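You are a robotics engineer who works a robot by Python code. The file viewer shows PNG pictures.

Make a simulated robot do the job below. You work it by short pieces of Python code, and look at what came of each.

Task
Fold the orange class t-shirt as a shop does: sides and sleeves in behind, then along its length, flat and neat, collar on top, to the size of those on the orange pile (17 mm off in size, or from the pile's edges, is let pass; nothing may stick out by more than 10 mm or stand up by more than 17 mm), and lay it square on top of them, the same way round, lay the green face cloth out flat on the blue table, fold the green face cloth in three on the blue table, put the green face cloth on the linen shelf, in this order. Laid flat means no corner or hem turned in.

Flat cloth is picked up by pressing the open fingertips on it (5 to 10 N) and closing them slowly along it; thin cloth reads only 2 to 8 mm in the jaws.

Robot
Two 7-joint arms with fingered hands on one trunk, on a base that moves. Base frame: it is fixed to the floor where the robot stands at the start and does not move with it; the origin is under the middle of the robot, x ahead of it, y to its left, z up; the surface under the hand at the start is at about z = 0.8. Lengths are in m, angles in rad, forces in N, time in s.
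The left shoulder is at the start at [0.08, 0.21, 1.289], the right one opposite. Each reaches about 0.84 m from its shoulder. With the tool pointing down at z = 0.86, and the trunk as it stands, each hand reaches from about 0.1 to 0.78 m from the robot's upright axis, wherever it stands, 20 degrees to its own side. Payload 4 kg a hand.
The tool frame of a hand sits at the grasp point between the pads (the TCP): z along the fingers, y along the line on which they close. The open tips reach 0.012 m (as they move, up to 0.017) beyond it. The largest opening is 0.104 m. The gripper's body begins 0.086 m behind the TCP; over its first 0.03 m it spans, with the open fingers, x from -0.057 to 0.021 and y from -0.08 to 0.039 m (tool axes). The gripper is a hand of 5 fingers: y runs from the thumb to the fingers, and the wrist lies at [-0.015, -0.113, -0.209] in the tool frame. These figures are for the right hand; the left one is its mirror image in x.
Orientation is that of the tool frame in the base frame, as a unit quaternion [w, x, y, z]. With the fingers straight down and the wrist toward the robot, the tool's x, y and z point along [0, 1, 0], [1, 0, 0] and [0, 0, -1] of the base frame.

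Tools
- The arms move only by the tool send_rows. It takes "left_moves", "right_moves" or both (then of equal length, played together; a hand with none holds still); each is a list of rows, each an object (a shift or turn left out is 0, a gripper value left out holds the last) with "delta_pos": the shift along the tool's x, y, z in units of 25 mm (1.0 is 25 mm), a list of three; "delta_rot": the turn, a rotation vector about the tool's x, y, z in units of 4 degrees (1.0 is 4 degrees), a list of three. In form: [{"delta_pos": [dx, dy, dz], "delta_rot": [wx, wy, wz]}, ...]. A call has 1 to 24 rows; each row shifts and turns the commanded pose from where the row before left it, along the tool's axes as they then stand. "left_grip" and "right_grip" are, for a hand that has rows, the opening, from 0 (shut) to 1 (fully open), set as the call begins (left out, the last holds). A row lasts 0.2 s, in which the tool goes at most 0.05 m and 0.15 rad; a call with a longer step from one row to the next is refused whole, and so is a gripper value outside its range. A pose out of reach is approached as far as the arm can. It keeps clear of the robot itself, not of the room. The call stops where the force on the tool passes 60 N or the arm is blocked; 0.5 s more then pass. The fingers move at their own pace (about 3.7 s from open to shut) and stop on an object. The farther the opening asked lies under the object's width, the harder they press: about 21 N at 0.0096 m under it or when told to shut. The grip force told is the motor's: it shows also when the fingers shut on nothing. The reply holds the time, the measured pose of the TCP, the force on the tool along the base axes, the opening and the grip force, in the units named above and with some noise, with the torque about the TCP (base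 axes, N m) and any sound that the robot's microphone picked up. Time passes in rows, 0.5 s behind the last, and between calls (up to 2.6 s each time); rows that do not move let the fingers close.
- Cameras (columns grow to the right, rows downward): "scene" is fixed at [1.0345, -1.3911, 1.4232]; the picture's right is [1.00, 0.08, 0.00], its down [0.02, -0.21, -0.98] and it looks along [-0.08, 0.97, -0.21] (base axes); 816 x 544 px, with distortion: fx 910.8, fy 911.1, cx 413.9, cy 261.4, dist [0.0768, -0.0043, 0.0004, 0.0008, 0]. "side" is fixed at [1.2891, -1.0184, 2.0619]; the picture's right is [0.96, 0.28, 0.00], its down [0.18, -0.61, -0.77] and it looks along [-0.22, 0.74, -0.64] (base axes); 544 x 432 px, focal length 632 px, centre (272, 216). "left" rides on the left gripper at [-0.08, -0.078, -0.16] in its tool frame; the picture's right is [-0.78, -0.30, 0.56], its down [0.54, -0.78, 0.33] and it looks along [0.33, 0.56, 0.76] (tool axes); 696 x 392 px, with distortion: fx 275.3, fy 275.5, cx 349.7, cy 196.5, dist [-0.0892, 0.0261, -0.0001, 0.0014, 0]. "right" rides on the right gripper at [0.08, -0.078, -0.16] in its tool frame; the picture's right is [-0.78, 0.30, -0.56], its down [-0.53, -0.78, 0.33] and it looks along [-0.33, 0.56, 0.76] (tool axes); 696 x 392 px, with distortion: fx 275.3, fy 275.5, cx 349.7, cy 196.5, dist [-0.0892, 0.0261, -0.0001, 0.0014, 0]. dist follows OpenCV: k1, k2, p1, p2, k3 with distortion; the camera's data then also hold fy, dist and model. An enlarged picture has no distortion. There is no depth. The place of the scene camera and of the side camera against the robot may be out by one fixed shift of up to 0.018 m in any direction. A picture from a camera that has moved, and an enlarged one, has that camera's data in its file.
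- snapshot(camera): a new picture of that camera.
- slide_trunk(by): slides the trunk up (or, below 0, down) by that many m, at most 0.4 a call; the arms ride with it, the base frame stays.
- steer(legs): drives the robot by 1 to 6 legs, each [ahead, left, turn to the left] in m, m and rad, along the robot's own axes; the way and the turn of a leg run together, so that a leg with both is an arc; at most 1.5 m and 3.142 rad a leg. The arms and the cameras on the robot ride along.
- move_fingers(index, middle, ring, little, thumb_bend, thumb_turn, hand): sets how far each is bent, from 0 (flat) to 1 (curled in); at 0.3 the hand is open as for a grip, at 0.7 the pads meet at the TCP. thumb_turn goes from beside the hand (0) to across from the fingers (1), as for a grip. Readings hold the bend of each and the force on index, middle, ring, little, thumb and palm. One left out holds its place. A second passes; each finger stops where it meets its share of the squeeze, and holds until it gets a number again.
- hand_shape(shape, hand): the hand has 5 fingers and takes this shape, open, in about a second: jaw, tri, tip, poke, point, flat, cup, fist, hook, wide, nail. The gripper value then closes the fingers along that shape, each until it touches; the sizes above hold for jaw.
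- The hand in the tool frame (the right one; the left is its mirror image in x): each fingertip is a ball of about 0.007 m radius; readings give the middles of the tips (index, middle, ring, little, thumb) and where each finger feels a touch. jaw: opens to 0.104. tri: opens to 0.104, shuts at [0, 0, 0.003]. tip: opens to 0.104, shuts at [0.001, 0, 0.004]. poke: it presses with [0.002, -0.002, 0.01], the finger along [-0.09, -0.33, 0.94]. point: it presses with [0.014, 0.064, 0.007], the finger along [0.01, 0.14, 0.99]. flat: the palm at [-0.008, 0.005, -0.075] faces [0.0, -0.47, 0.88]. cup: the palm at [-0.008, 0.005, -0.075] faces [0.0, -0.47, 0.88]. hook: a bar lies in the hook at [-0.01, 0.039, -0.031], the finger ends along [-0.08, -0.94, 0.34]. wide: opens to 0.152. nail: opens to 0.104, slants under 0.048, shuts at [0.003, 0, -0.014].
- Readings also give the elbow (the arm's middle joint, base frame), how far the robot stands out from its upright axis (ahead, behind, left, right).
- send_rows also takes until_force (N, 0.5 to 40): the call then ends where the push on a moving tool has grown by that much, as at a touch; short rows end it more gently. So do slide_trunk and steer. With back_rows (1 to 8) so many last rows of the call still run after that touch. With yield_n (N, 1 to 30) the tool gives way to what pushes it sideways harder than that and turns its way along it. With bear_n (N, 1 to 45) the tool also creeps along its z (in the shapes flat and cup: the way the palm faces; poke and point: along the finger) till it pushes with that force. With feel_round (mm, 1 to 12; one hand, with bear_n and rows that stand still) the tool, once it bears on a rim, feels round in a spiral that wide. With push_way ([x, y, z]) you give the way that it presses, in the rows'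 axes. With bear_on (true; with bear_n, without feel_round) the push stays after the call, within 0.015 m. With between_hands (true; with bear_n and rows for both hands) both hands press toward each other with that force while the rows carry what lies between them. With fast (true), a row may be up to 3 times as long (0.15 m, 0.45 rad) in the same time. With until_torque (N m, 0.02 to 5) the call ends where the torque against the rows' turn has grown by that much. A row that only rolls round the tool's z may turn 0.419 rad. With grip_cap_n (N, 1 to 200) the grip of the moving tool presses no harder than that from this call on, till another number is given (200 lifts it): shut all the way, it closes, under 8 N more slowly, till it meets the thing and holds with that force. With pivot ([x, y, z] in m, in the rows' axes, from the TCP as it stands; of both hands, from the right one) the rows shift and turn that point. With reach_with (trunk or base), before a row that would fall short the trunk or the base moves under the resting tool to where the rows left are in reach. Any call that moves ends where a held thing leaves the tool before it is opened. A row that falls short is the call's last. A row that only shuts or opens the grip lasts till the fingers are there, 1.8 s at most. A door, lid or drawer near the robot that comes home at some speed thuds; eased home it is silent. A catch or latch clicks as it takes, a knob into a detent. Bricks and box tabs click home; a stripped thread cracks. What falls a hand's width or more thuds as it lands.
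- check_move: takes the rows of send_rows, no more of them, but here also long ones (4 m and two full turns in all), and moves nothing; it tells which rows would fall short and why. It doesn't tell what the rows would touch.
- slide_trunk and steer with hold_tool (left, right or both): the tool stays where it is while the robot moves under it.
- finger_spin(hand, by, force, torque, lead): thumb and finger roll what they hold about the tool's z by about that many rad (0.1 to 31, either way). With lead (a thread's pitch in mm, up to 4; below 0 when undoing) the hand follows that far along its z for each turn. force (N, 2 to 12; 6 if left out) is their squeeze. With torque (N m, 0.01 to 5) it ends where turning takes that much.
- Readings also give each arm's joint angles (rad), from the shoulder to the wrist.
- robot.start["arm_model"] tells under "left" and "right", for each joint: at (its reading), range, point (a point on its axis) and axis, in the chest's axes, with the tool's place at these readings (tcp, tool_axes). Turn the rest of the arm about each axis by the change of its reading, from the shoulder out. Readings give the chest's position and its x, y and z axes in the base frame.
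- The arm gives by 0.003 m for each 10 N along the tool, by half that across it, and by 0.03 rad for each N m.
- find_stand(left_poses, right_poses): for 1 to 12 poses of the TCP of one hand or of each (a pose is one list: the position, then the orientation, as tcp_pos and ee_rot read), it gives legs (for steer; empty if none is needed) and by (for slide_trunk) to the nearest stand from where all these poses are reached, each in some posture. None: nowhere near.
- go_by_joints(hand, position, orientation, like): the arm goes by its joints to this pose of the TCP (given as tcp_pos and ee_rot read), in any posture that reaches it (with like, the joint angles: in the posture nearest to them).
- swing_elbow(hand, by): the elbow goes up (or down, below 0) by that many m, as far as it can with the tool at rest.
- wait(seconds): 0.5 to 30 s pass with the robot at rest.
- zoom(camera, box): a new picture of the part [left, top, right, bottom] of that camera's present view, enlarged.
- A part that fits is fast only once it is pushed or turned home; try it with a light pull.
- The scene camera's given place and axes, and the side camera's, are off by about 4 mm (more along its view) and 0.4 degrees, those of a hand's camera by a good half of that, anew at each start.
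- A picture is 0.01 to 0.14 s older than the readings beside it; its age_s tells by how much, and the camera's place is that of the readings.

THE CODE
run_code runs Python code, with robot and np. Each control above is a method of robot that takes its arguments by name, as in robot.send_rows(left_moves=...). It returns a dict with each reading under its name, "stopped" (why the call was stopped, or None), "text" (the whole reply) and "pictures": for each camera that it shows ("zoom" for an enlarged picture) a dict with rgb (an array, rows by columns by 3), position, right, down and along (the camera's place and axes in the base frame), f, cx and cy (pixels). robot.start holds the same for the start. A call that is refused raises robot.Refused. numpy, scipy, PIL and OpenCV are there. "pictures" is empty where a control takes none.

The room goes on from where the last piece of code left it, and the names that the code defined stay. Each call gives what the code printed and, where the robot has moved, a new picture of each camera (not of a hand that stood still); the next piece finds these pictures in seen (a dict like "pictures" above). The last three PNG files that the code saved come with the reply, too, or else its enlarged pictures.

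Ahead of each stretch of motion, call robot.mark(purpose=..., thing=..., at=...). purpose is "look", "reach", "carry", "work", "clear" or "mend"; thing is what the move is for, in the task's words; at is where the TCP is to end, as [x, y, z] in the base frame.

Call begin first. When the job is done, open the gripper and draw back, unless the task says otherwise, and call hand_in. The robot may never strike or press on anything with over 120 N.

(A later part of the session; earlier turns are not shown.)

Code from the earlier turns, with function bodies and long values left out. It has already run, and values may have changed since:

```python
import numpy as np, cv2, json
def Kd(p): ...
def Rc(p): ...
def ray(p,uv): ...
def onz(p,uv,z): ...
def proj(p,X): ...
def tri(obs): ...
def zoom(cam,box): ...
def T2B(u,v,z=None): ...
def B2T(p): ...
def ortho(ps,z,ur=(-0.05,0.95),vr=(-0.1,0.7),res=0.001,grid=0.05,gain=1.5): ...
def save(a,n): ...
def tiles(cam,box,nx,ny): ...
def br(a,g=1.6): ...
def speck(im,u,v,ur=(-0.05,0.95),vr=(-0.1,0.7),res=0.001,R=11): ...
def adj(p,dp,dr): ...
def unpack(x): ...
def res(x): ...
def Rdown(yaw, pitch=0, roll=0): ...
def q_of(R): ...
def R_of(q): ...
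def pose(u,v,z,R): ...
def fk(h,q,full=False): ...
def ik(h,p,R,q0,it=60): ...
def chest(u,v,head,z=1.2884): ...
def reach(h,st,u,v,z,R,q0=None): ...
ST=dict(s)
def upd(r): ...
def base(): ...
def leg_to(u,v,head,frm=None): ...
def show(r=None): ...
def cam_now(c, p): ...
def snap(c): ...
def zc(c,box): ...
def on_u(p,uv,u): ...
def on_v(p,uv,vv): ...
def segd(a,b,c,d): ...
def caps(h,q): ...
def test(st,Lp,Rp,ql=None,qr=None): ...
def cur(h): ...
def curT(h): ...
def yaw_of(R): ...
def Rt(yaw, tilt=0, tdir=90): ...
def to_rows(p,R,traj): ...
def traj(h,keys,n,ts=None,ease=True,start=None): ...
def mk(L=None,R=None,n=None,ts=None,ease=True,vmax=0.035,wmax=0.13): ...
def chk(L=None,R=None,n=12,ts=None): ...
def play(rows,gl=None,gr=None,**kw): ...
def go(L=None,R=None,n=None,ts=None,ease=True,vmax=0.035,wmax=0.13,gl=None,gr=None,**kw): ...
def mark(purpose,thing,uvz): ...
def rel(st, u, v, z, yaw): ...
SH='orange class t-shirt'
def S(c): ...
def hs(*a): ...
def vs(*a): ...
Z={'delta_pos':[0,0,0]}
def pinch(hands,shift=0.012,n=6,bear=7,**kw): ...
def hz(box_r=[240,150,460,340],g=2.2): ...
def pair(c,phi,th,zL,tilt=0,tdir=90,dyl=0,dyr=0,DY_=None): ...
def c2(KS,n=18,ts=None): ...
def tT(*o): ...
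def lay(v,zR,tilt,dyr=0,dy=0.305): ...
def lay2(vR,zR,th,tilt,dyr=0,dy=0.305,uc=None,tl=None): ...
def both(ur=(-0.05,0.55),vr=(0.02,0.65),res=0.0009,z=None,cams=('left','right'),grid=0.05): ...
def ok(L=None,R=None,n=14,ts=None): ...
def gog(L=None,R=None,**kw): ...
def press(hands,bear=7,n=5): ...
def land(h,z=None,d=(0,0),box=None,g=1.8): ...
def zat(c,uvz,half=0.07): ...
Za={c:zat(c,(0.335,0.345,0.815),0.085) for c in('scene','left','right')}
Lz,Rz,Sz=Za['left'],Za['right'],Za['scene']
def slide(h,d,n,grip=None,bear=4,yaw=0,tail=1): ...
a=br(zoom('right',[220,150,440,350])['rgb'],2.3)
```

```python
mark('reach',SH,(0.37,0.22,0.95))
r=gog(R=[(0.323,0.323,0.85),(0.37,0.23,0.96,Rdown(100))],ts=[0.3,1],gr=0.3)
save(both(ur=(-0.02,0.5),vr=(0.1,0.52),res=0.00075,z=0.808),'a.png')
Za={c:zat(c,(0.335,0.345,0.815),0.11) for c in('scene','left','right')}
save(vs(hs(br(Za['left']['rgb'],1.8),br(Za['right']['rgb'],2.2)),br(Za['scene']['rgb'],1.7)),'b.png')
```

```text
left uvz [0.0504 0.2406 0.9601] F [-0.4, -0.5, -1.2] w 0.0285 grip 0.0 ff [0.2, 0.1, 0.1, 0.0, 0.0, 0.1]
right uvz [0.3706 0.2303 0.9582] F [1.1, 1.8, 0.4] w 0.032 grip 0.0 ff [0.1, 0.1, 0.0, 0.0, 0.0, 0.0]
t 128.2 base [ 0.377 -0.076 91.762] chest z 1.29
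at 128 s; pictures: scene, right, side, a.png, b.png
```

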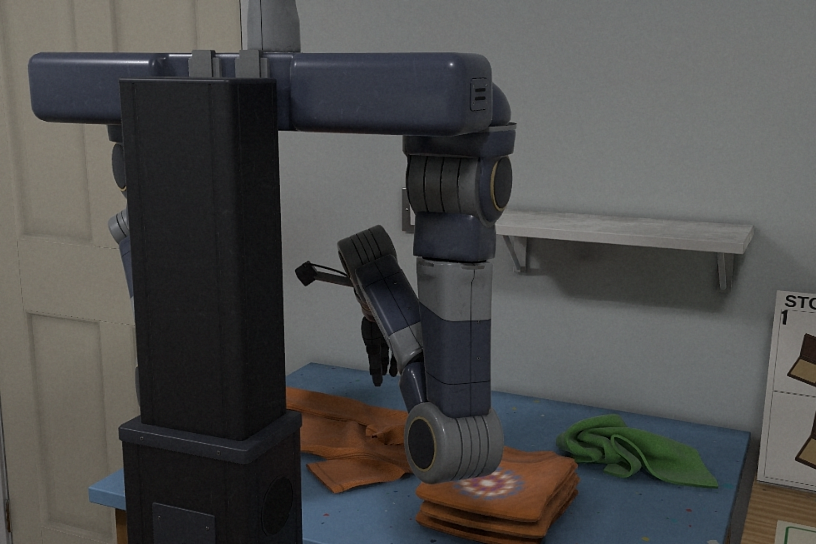

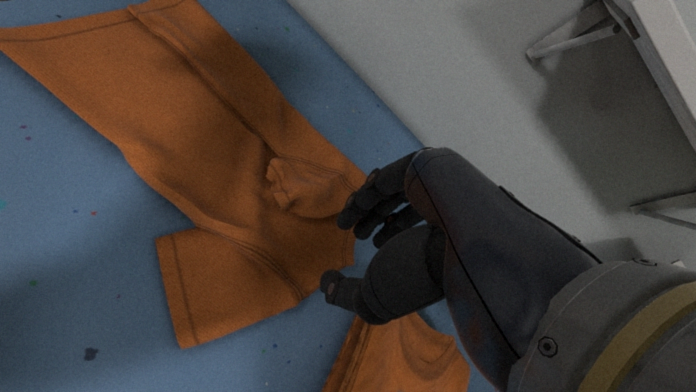

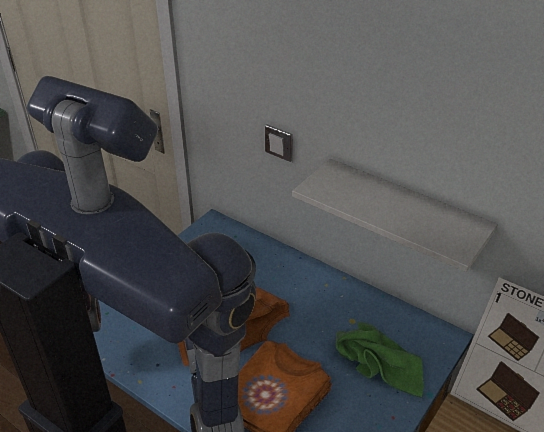

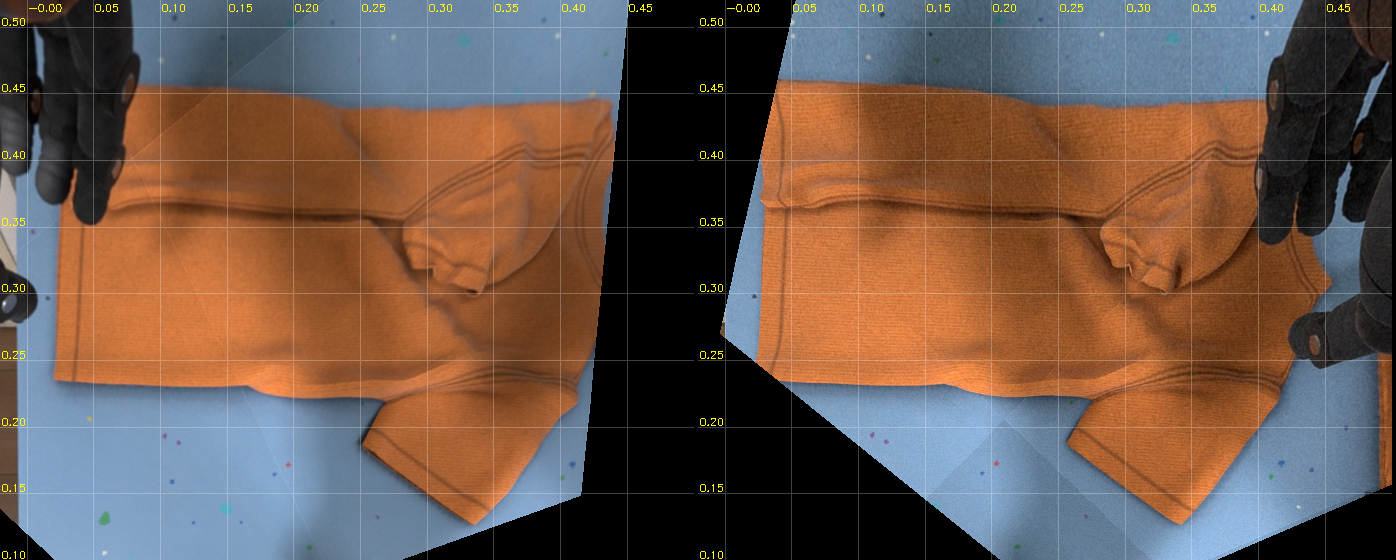

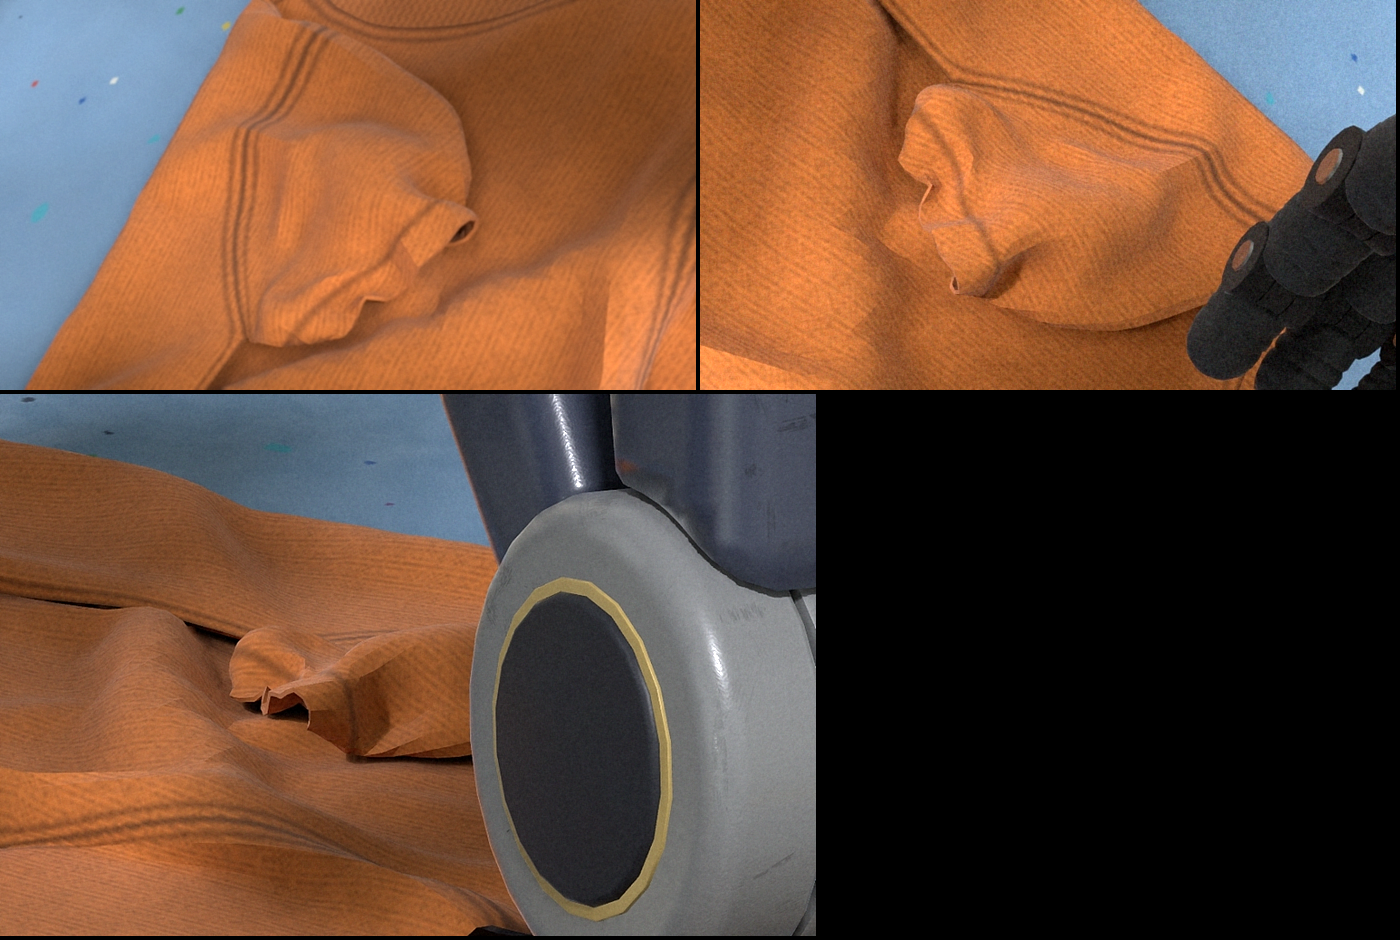

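```python
GL=np.array([0.046,0.254]); GR=np.array([0.39,0.415])
mark('reach',SH,(*GL,0.814))
r=gog([(0.047,0.25,0.88,Rdown(82)),(*GL,0.832,Rdown(87))],[(0.387,0.37,0.90,Rdown(125)),(*GR,0.835,Rdown(130))],ts=[0.65,1],gl=0.26,gr=0.25)
save(vs(hs(land('left'),land('right',z=0.81,g=2.2)),br(zat('left',(0.04,0.245,0.805),0.06)['rgb'],1.7)),'a.png')
```

```text
left uvz [0.0466 0.2544 0.8315] F [-0.9, 1.0, 0.3] w 0.0259 grip 0.0 ff [0.0, 0.1, 0.0, 0.0, 0.0, 0.0]
right uvz [0.3901 0.415  0.8327] F [-1.5, 2.0, 0.5] w 0.0266 grip 0.0 ff [0.0, 0.0, 0.0, 0.0, 0.0, 0.0]
t 131.0 base [ 0.377 -0.076 91.762] chest z 1.2899
at 131 s; pictures: scene, right, left, side, a.png
```

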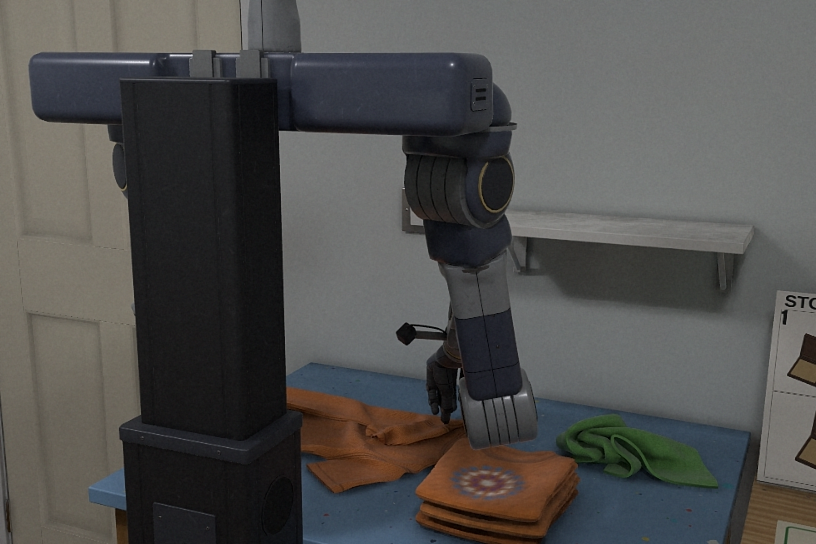

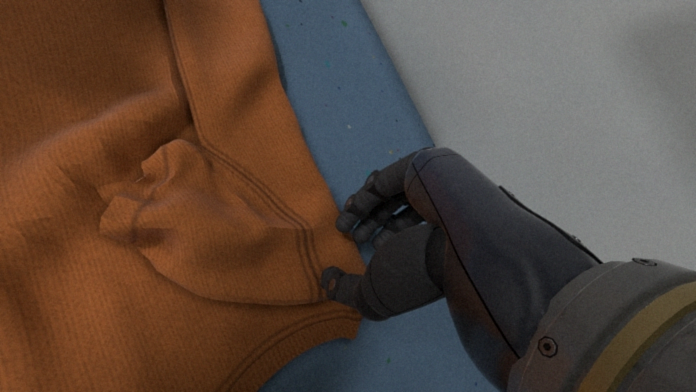

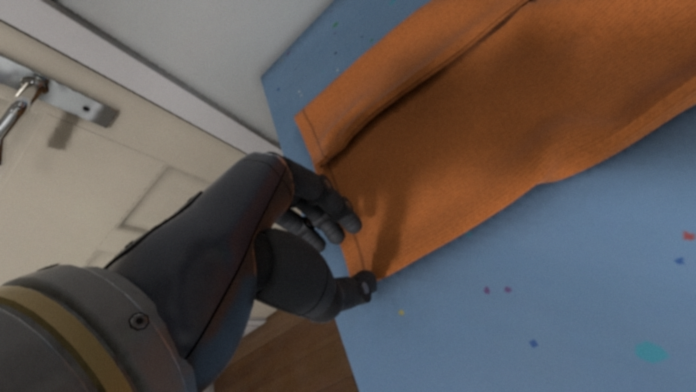

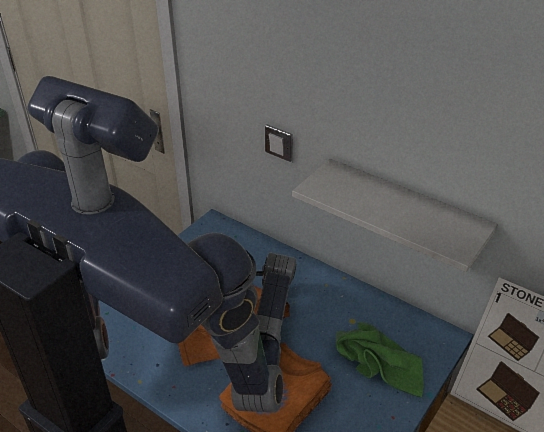

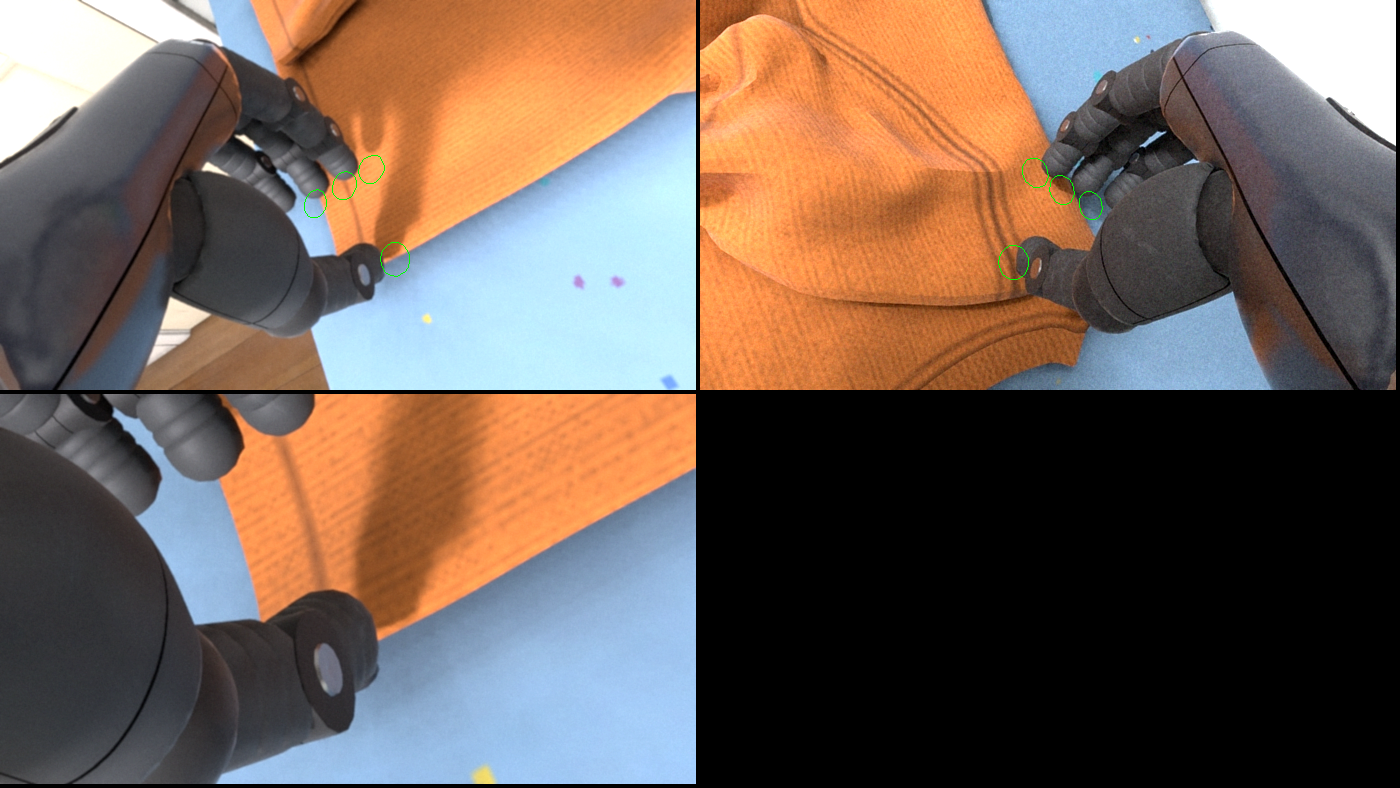

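```python
go([(0.046,0.259,0.818)],[(0.390,0.413,0.820)],n=3); press(['left','right'],7,n=5)
pinch(['left'],shift=-0.008,n=5,bear=7)
mark('mend',SH,(0.032,0.232,0.822))
r=gog(L=[(0.045,0.249,0.823),(0.033,0.234,0.823)],n=7,ts=[0.35,1]); print(ST['left_fingertips'])
save(hs(br(zoom('left',[260,0,696,330])['rgb'],1.6),br(zoom('scene',[290,370,490,500])['rgb'])),'a.png')
```

```text
left uvz [0.0454 0.2593 0.8126] F [-1.7, 2.8, 5.0] w 0.029 grip 0.1 ff [0.0, 0.1, 0.1, 0.1, 0.0, 0.0]
right uvz [0.3897 0.4136 0.8151] F [0.6, 0.7, 7.2] w 0.0253 grip 0.0 ff [0.1, 0.1, 0.1, 0.0, 0.0, 0.1]
t 134.1 base [ 0.377 -0.076 91.762] chest z 1.29
left uvz [0.0455 0.2509 0.8132] F [-0.3, 1.8, 7.3] w 0.0 grip 21.0 ff [0.0, 0.0, 0.0, 0.1, 0.0, 0.0]
right uvz [0.3897 0.4132 0.8151] F [0.5, -0.3, 6.9] w 0.0258 grip 0.0 ff [0.0, 0.0, 0.0, 0.1, 0.1, 0.1]
t 136.3 base [ 0.377 -0.076 91.762] chest z 1.2899
left uvz [0.033  0.2339 0.8192] F [0.5, 1.0, -0.9] w 0.0 grip 21.2 ff [0.0, 0.1, 0.0, 0.0, 0.1, 0.0]
right uvz [0.3894 0.4134 0.8152] F [0.5, -0.6, 6.8] w 0.0248 grip 0.1 ff [0.0, 0.0, 0.0, 0.0, 0.1, 0.0]
t 138.3 base [ 0.377 -0.076 91.762] chest z 1.29
[[-0.0067, 0.0047, 0.0036], [0.0117, 0.0028, 0.0046], [0.0279, -0.0004, 0.0005], [0.0436, 0.0004, -0.0133], [0.0011, -0.0083, 0.0039]]
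at 138 s; pictures: scene, right, left, side, a.png
```

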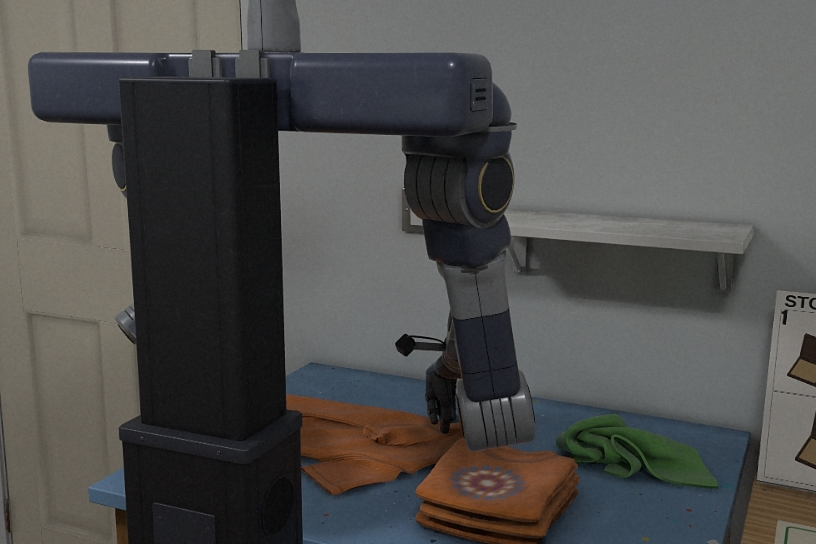

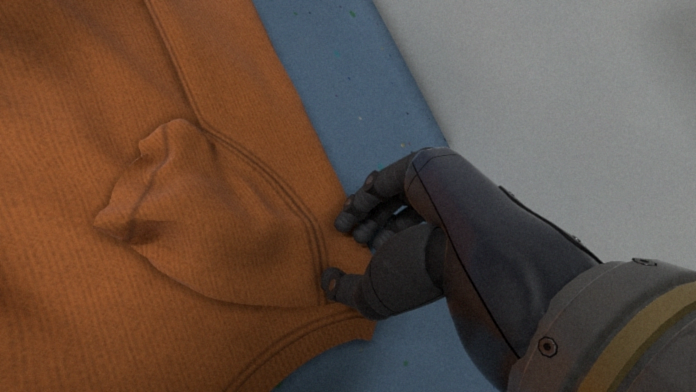

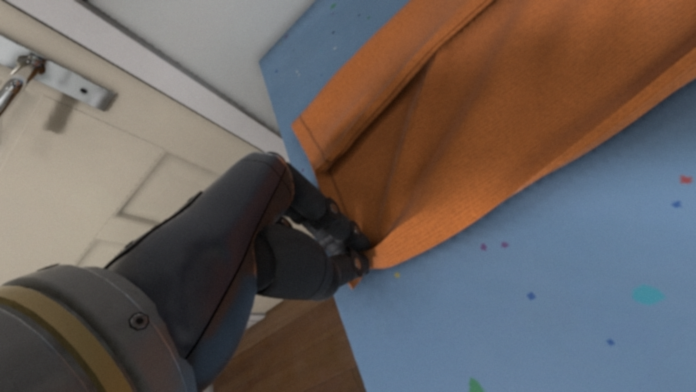

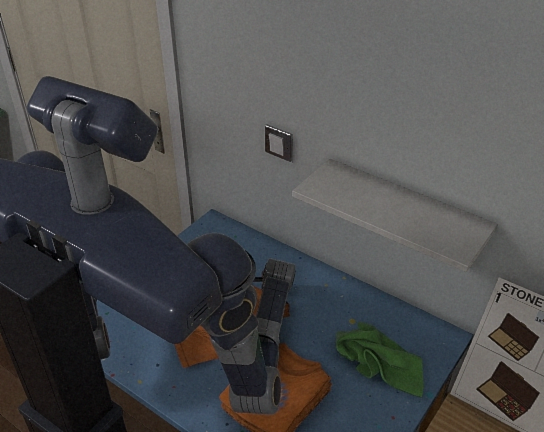

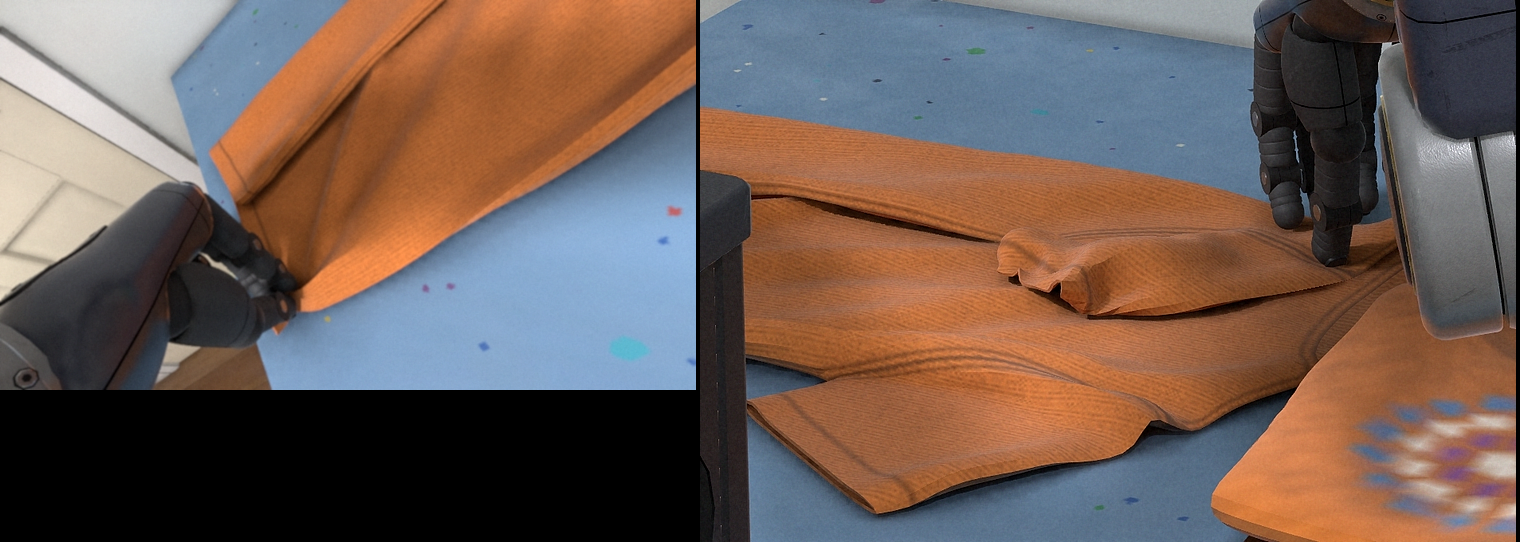

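```python
mark('reach',SH,(0.36,0.22,0.95))
r=gog(R=[(0.389,0.41,0.855),(0.365,0.24,0.96,Rdown(112))],ts=[0.3,1])
save(both(ur=(-0.02,0.5),vr=(0.1,0.52),res=0.00075,z=0.808),'a.png')
Za={c:zat(c,(0.31,0.3,0.81),0.13) for c in('scene','left','right')}
save(vs(hs(br(Za['left']['rgb'],1.8),br(Za['right']['rgb'],2.2)),br(Za['scene']['rgb'],1.7)),'b.png')
```

```text
left uvz [0.0331 0.2335 0.8198] F [-1.0, -0.3, -1.3] w 0.0 grip 21.0 ff [0.1, 0.0, 0.0, 0.0, 0.0, 0.1]
right uvz [0.3651 0.2391 0.9571] F [0.1, 3.2, -0.9] w 0.025 grip 0.1 ff [0.0, 0.0, 0.0, 0.0, 0.1, 0.0]
t 141.1 base [ 0.377 -0.076 91.762] chest z 1.2899
at 141 s; pictures: scene, right, side, a.png, b.png
```

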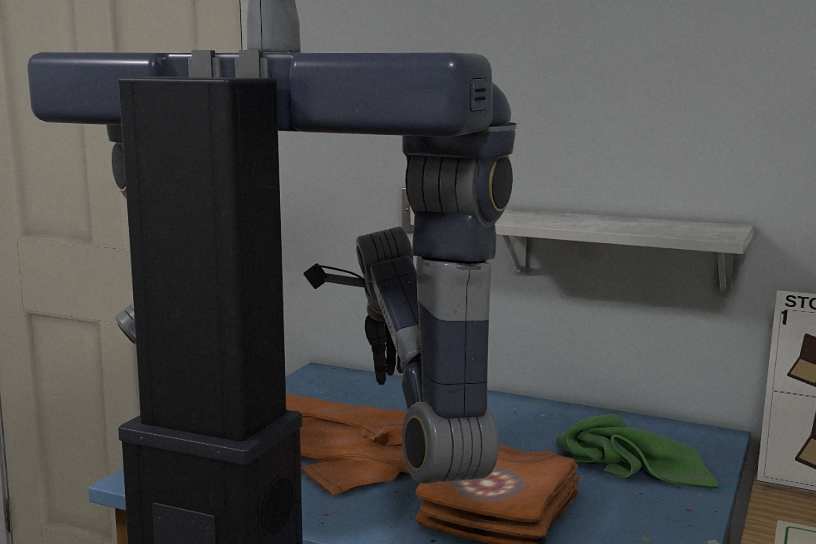

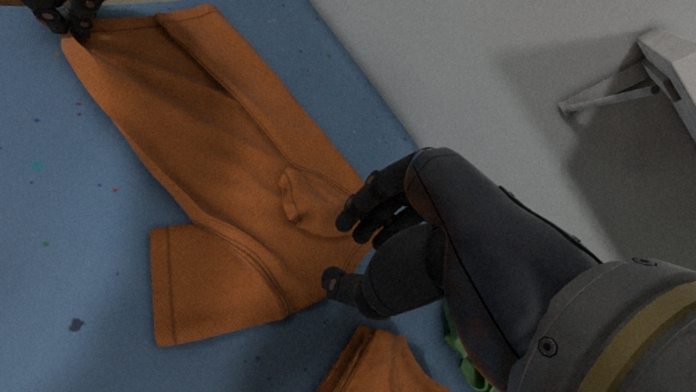

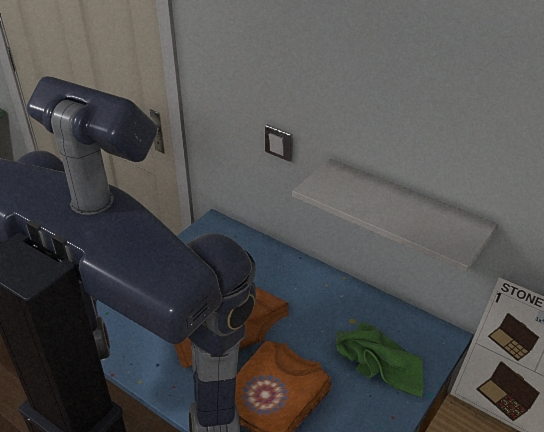

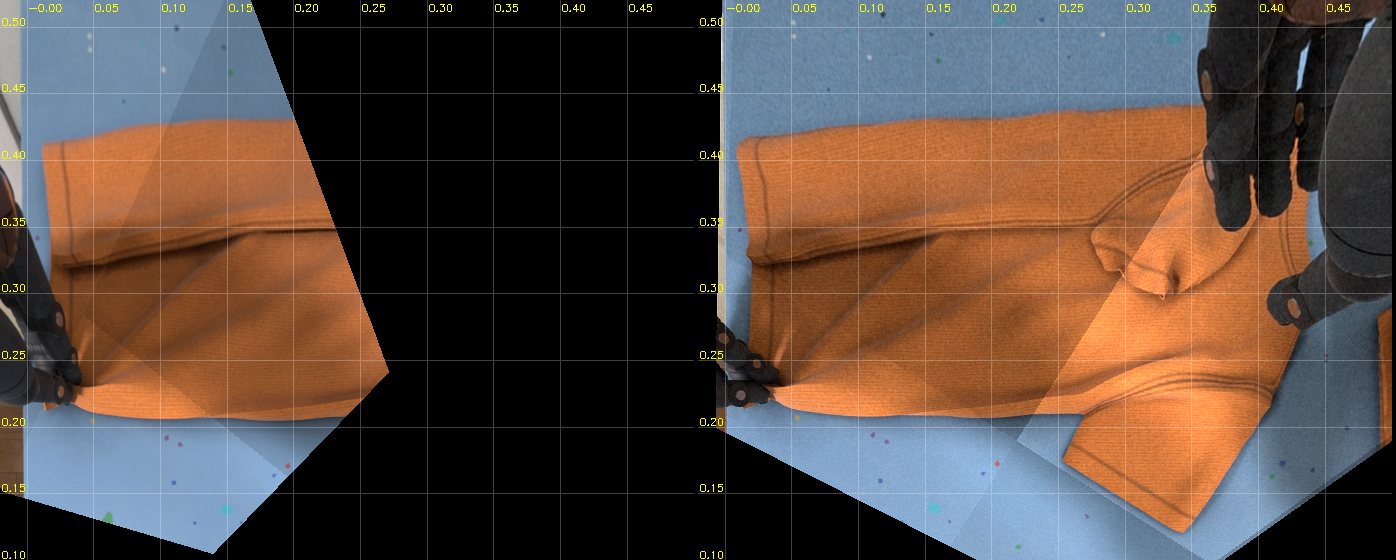

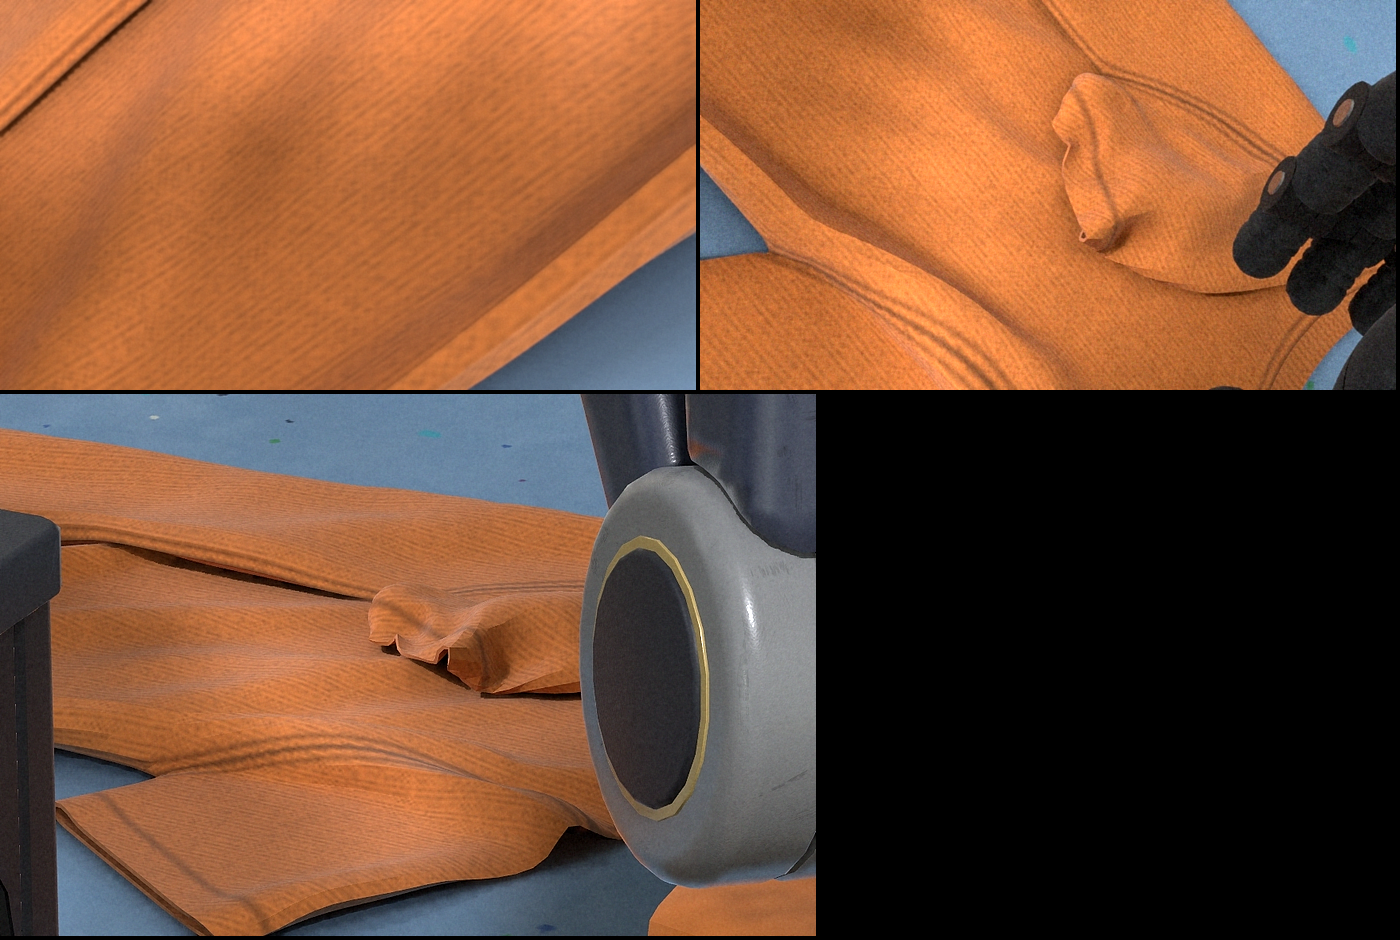

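```python
mark('mend',SH,(0.309,0.32,0.816))
r=gog(R=[(0.315,0.31,0.87,Rdown(143)),(0.309,0.321,0.82,Rdown(148))],gr=0.40,ts=[0.65,1]); press(['right'],10,n=4)
tip=np.array([0.343,0.121]); e=np.array([np.cos(np.radians(54)),np.sin(np.radians(54))]); nn=np.array([-e[1],e[0]])
GR=tip+0.020*e+0.022*nn; print(GR)
mark('reach',SH,(*GR,0.814))
r=gog(R=[(0.31,0.316,0.85),(0.33,0.19,0.87,Rdown(145)),(*GR,0.834,Rdown(144))],gr=0.26,ts=[0.22,0.72,1],vmax=0.03)
save(hs(land('right',g=2.2),br(zoom('scene',[290,390,450,500])['rgb'])),'a.png')
```

```text
left uvz [0.0332 0.2336 0.8197] F [-0.9, 0.3, -1.2] w 0.0 grip 21.5 ff [0.0, 0.1, 0.1, 0.0, 0.1, 0.0]
right uvz [0.3099 0.3207 0.8192] F [1.1, 2.6, 0.4] w 0.0397 grip 0.0 ff [0.1, 0.0, 0.0, 0.1, 0.0, 0.0]
t 143.4 base [ 0.377 -0.076 91.762] chest z 1.2899
left uvz [0.0333 0.2332 0.8197] F [-0.8, 0.2, -1.2] w 0.0 grip 21.1 ff [0.1, 0.0, 0.0, 0.1, 0.0, 0.0]
right uvz [0.3095 0.3215 0.815 ] F [0.0, 1.4, 11.2] w 0.041 grip 0.1 ff [0.1, 0.0, 0.0, 0.0, 0.0, 0.1]
t 144.6 base [ 0.377 -0.076 91.762] chest z 1.29
[0.337  0.1501]
0.791, 1.627, 0.316, -1.112, -0.368]
right_elbow: [1.016, -0.323, 0.991]
right joints allow a turn about the tool's z of: [3.491, -2.967]
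trunk travel left (down, up): [-0.665, 0.175]
robot x, y, heading: [0.7672, -0.3534, 1.249]
stands out: [0.46, 0.27, 0.41, 0.29]
chest position: [0.7669, -0.3471, 1.2899]
chest axes: [[0.3138, 0.9495, -0.0013], [-0.9495, 0.3138, -0.0004], [0.0, 0.0014, 1.0]]
stopped in row 4 (right hand): the held thing left the tool; the commanded pose is now the measured one
STOPPED stopped in row 4 (right hand): the held thing left the tool; the commanded pose is now the measured one
left uvz [0.033  0.2337 0.8197] F [-1.6, 0.7, -1.2] w 0.0 grip 20.5 ff [0.0, 0.1, 0.0, 0.0, 0.0, 0.0]
right uvz [0.3101 0.3156 0.8451] F [-1.2, 4.6, -2.3] w 0.023 grip 0.1 ff [0.1, 0.0, 0.0, 0.0, 0.1, 0.0]
t 145.7 base [ 0.377 -0.076 91.762] chest z 1.2899
at 146 s; pictures: scene, right, side, a.png
```

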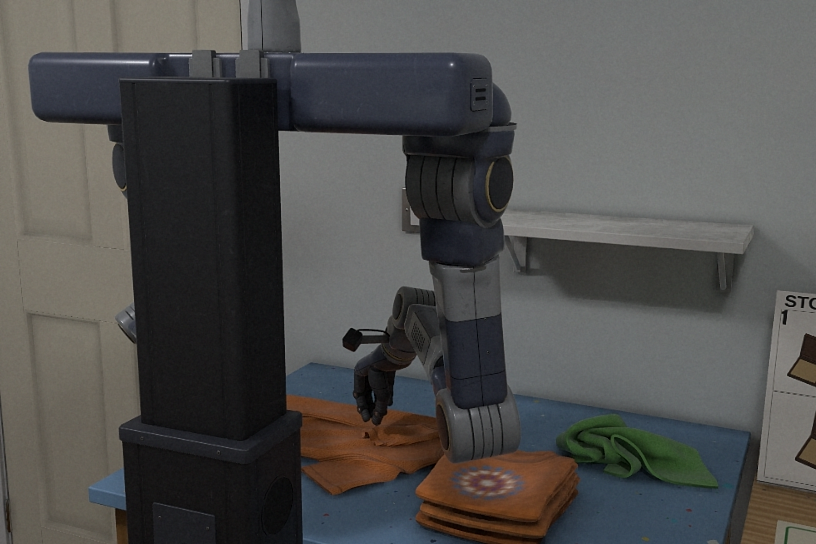

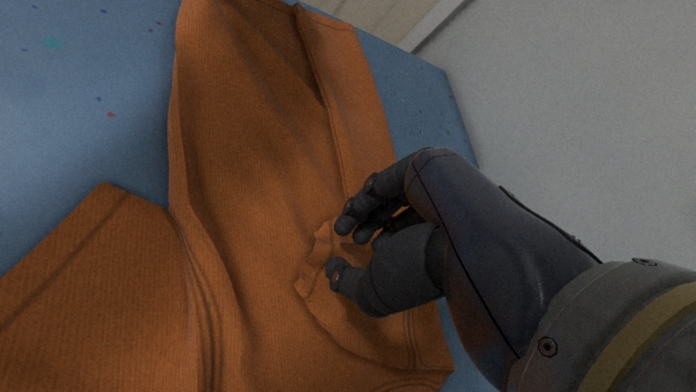

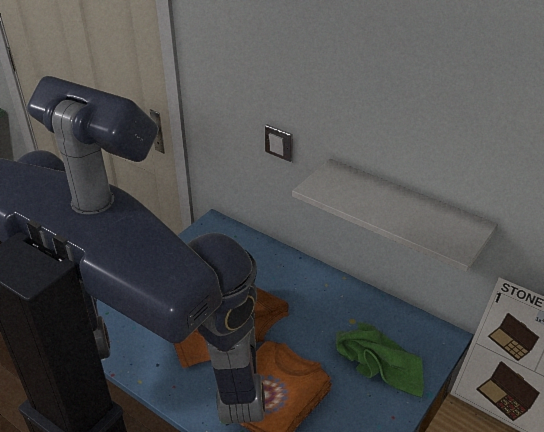

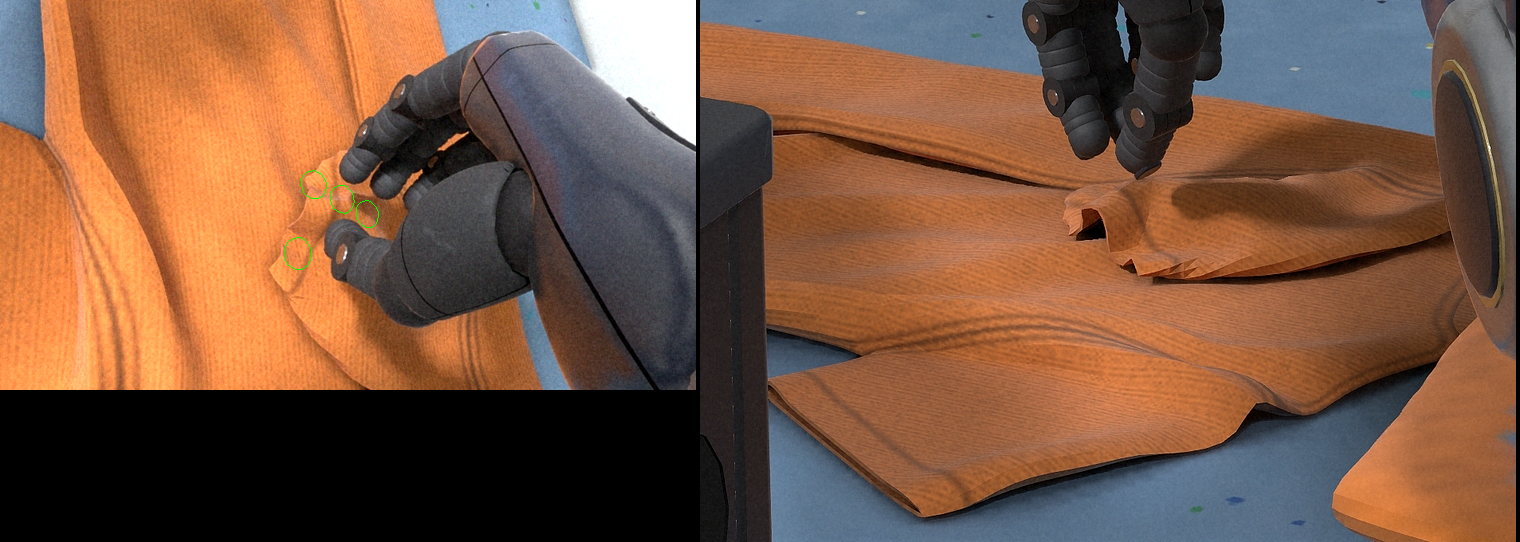

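```python
Zr=zat('right',(0.31,0.32,0.815),0.06); Zs=zat('scene',(0.31,0.32,0.815),0.06)
print(on_v(zc('scene',[290,390,450,500]),(395,200),0.32))
mark('mend',SH,(0.298,0.333,0.816))
r=gog(R=[(0.299,0.331,0.838),(0.298,0.332,0.819)],n=5); press(['right'],9,n=4)
mark('reach',SH,(*GR,0.814))
r=gog(R=[(0.299,0.328,0.85),(0.33,0.19,0.87,Rdown(145)),(*GR,0.834,Rdown(144))],ts=[0.22,0.72,1],vmax=0.03)
save(hs(land('right',g=2.2),br(zoom('scene',[290,390,450,500])['rgb'])),'a.png')
```

```text
[0.2958 0.32   0.8185]
left uvz [0.0331 0.2337 0.8197] F [-1.5, 0.4, -1.2] w 0.0 grip 20.9 ff [0.0, 0.0, 0.1, 0.0, 0.1, 0.0]
right uvz [0.2979 0.3324 0.8196] F [2.0, 0.1, 0.3] w 0.0259 grip 0.1 ff [0.0, 0.0, 0.0, 0.0, 0.0, 0.1]
t 147.7 base [ 0.377 -0.076 91.762] chest z 1.2899
left uvz [0.0332 0.2334 0.8197] F [-1.6, 0.9, -1.4] w 0.0 grip 20.8 ff [0.0, 0.1, 0.0, 0.0, 0.0, 0.0]
right uvz [0.2975 0.3327 0.8141] F [0.8, 0.8, 8.0] w 0.0267 grip 0.1 ff [0.1, 0.0, 0.0, 0.0, 0.0, 0.0]
t 148.7 base [ 0.377 -0.076 91.762] chest z 1.29
left uvz [0.0331 0.2333 0.8198] F [-1.6, 1.1, -1.0] w 0.0 grip 21.2 ff [0.1, 0.0, 0.0, 0.0, 0.0, 0.0]
right uvz [0.3375 0.1489 0.8319] F [-1.5, 0.7, 0.8] w 0.0274 grip 0.0 ff [0.1, 0.0, 0.0, 0.0, 0.0, 0.1]
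t 152.3 base [ 0.377 -0.076 91.762] chest z 1.2896
at 152 s; pictures: scene, right, side, a.png
```

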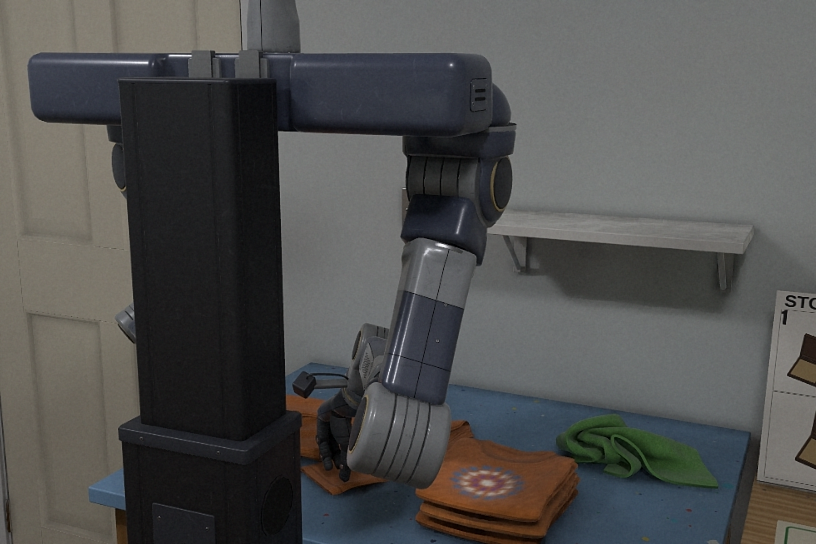

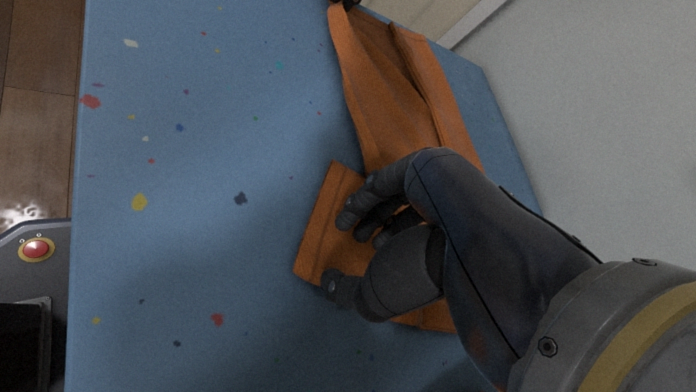

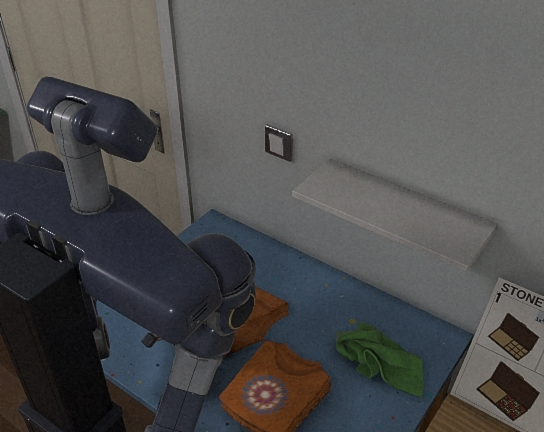

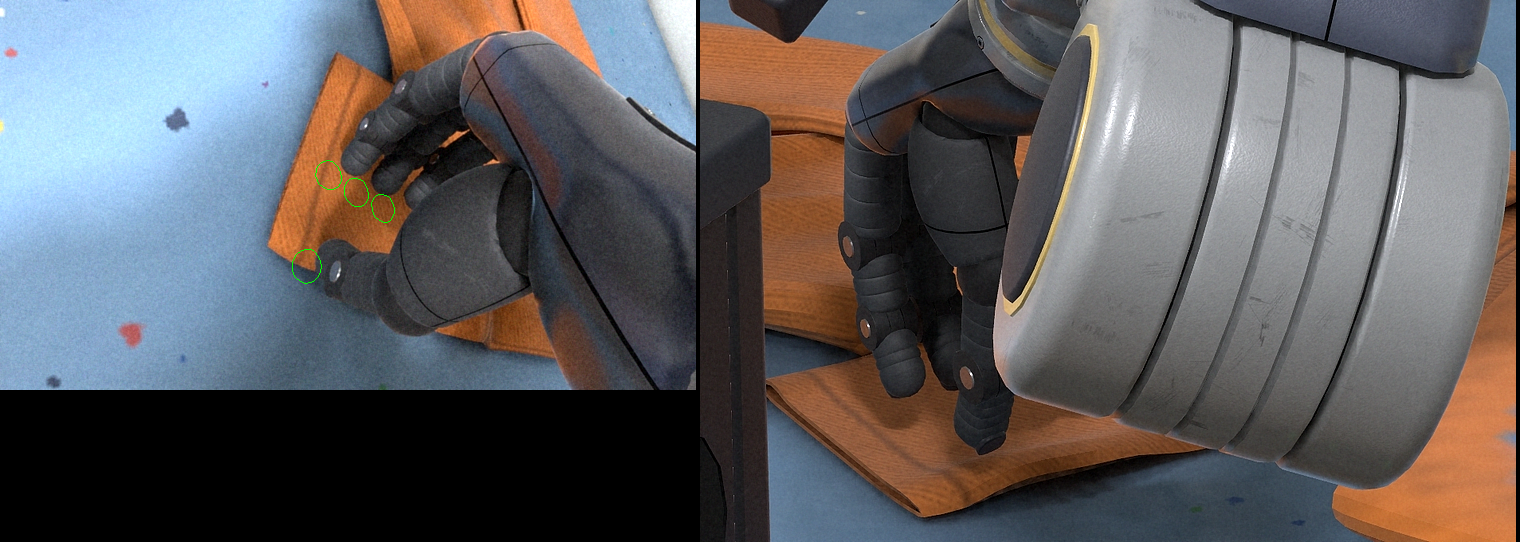

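```python
go(R=[(0.335,0.151,0.817)],n=3); press(['right'],7,n=4)
pinch(['right'],shift=-0.006,n=5,bear=7)
mark('work',SH,(0.352,0.128,0.83))
r=gog(R=[(0.341,0.146,0.824),(0.350,0.128,0.828)],n=6,ts=[0.35,1]); print(ST['right_fingertips'])
save(hs(br(zoom('right',[220,0,520,350])['rgb'],2.2),br(zoom('left',[300,0,696,300])['rgb'],1.6)),'a.png')
```

```text
left uvz [0.0332 0.233  0.8198] F [-1.5, 1.1, -1.2] w 0.0 grip 21.2 ff [0.0, 0.1, 0.0, 0.0, 0.1, 0.1]
right uvz [0.3349 0.1525 0.8128] F [1.5, 0.6, 9.5] w 0.0277 grip 0.0 ff [0.0, 0.0, 0.0, 0.0, 0.1, 0.1]
t 154.2 base [ 0.377 -0.076 91.762] chest z 1.2897
left uvz [0.0333 0.2332 0.8199] F [-1.4, 0.8, -1.0] w 0.0 grip 20.9 ff [0.0, 0.0, 0.0, 0.1, 0.1, 0.0]
right uvz [0.3396 0.149  0.8138] F [0.1, 3.8, 6.9] w 0.0 grip 20.8 ff [0.0, 0.0, 0.1, 0.0, 0.0, 0.1]
t 156.3 base [ 0.377 -0.076 91.762] chest z 1.2896
left uvz [0.0334 0.2332 0.8199] F [-1.1, 0.4, -1.0] w 0.0 grip 21.4 ff [0.0, 0.0, 0.1, 0.1, 0.1, 0.0]
right uvz [0.3508 0.1271 0.825 ] F [-2.4, 2.7, 0.3] w 0.0 grip 21.0 ff [0.0, 0.1, 0.0, 0.0, 0.1, 0.0]
t 158.0 base [ 0.377 -0.076 91.762] chest z 1.2896
[[0.0063, 0.0036, 0.005], [-0.0102, 0.0046, 0.0054], [-0.0283, 0.0005, 0.001], [-0.0424, 0.0019, -0.0114], [-0.0023, -0.0048, 0.0048]]
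at 158 s; pictures: scene, right, side, a.png
```

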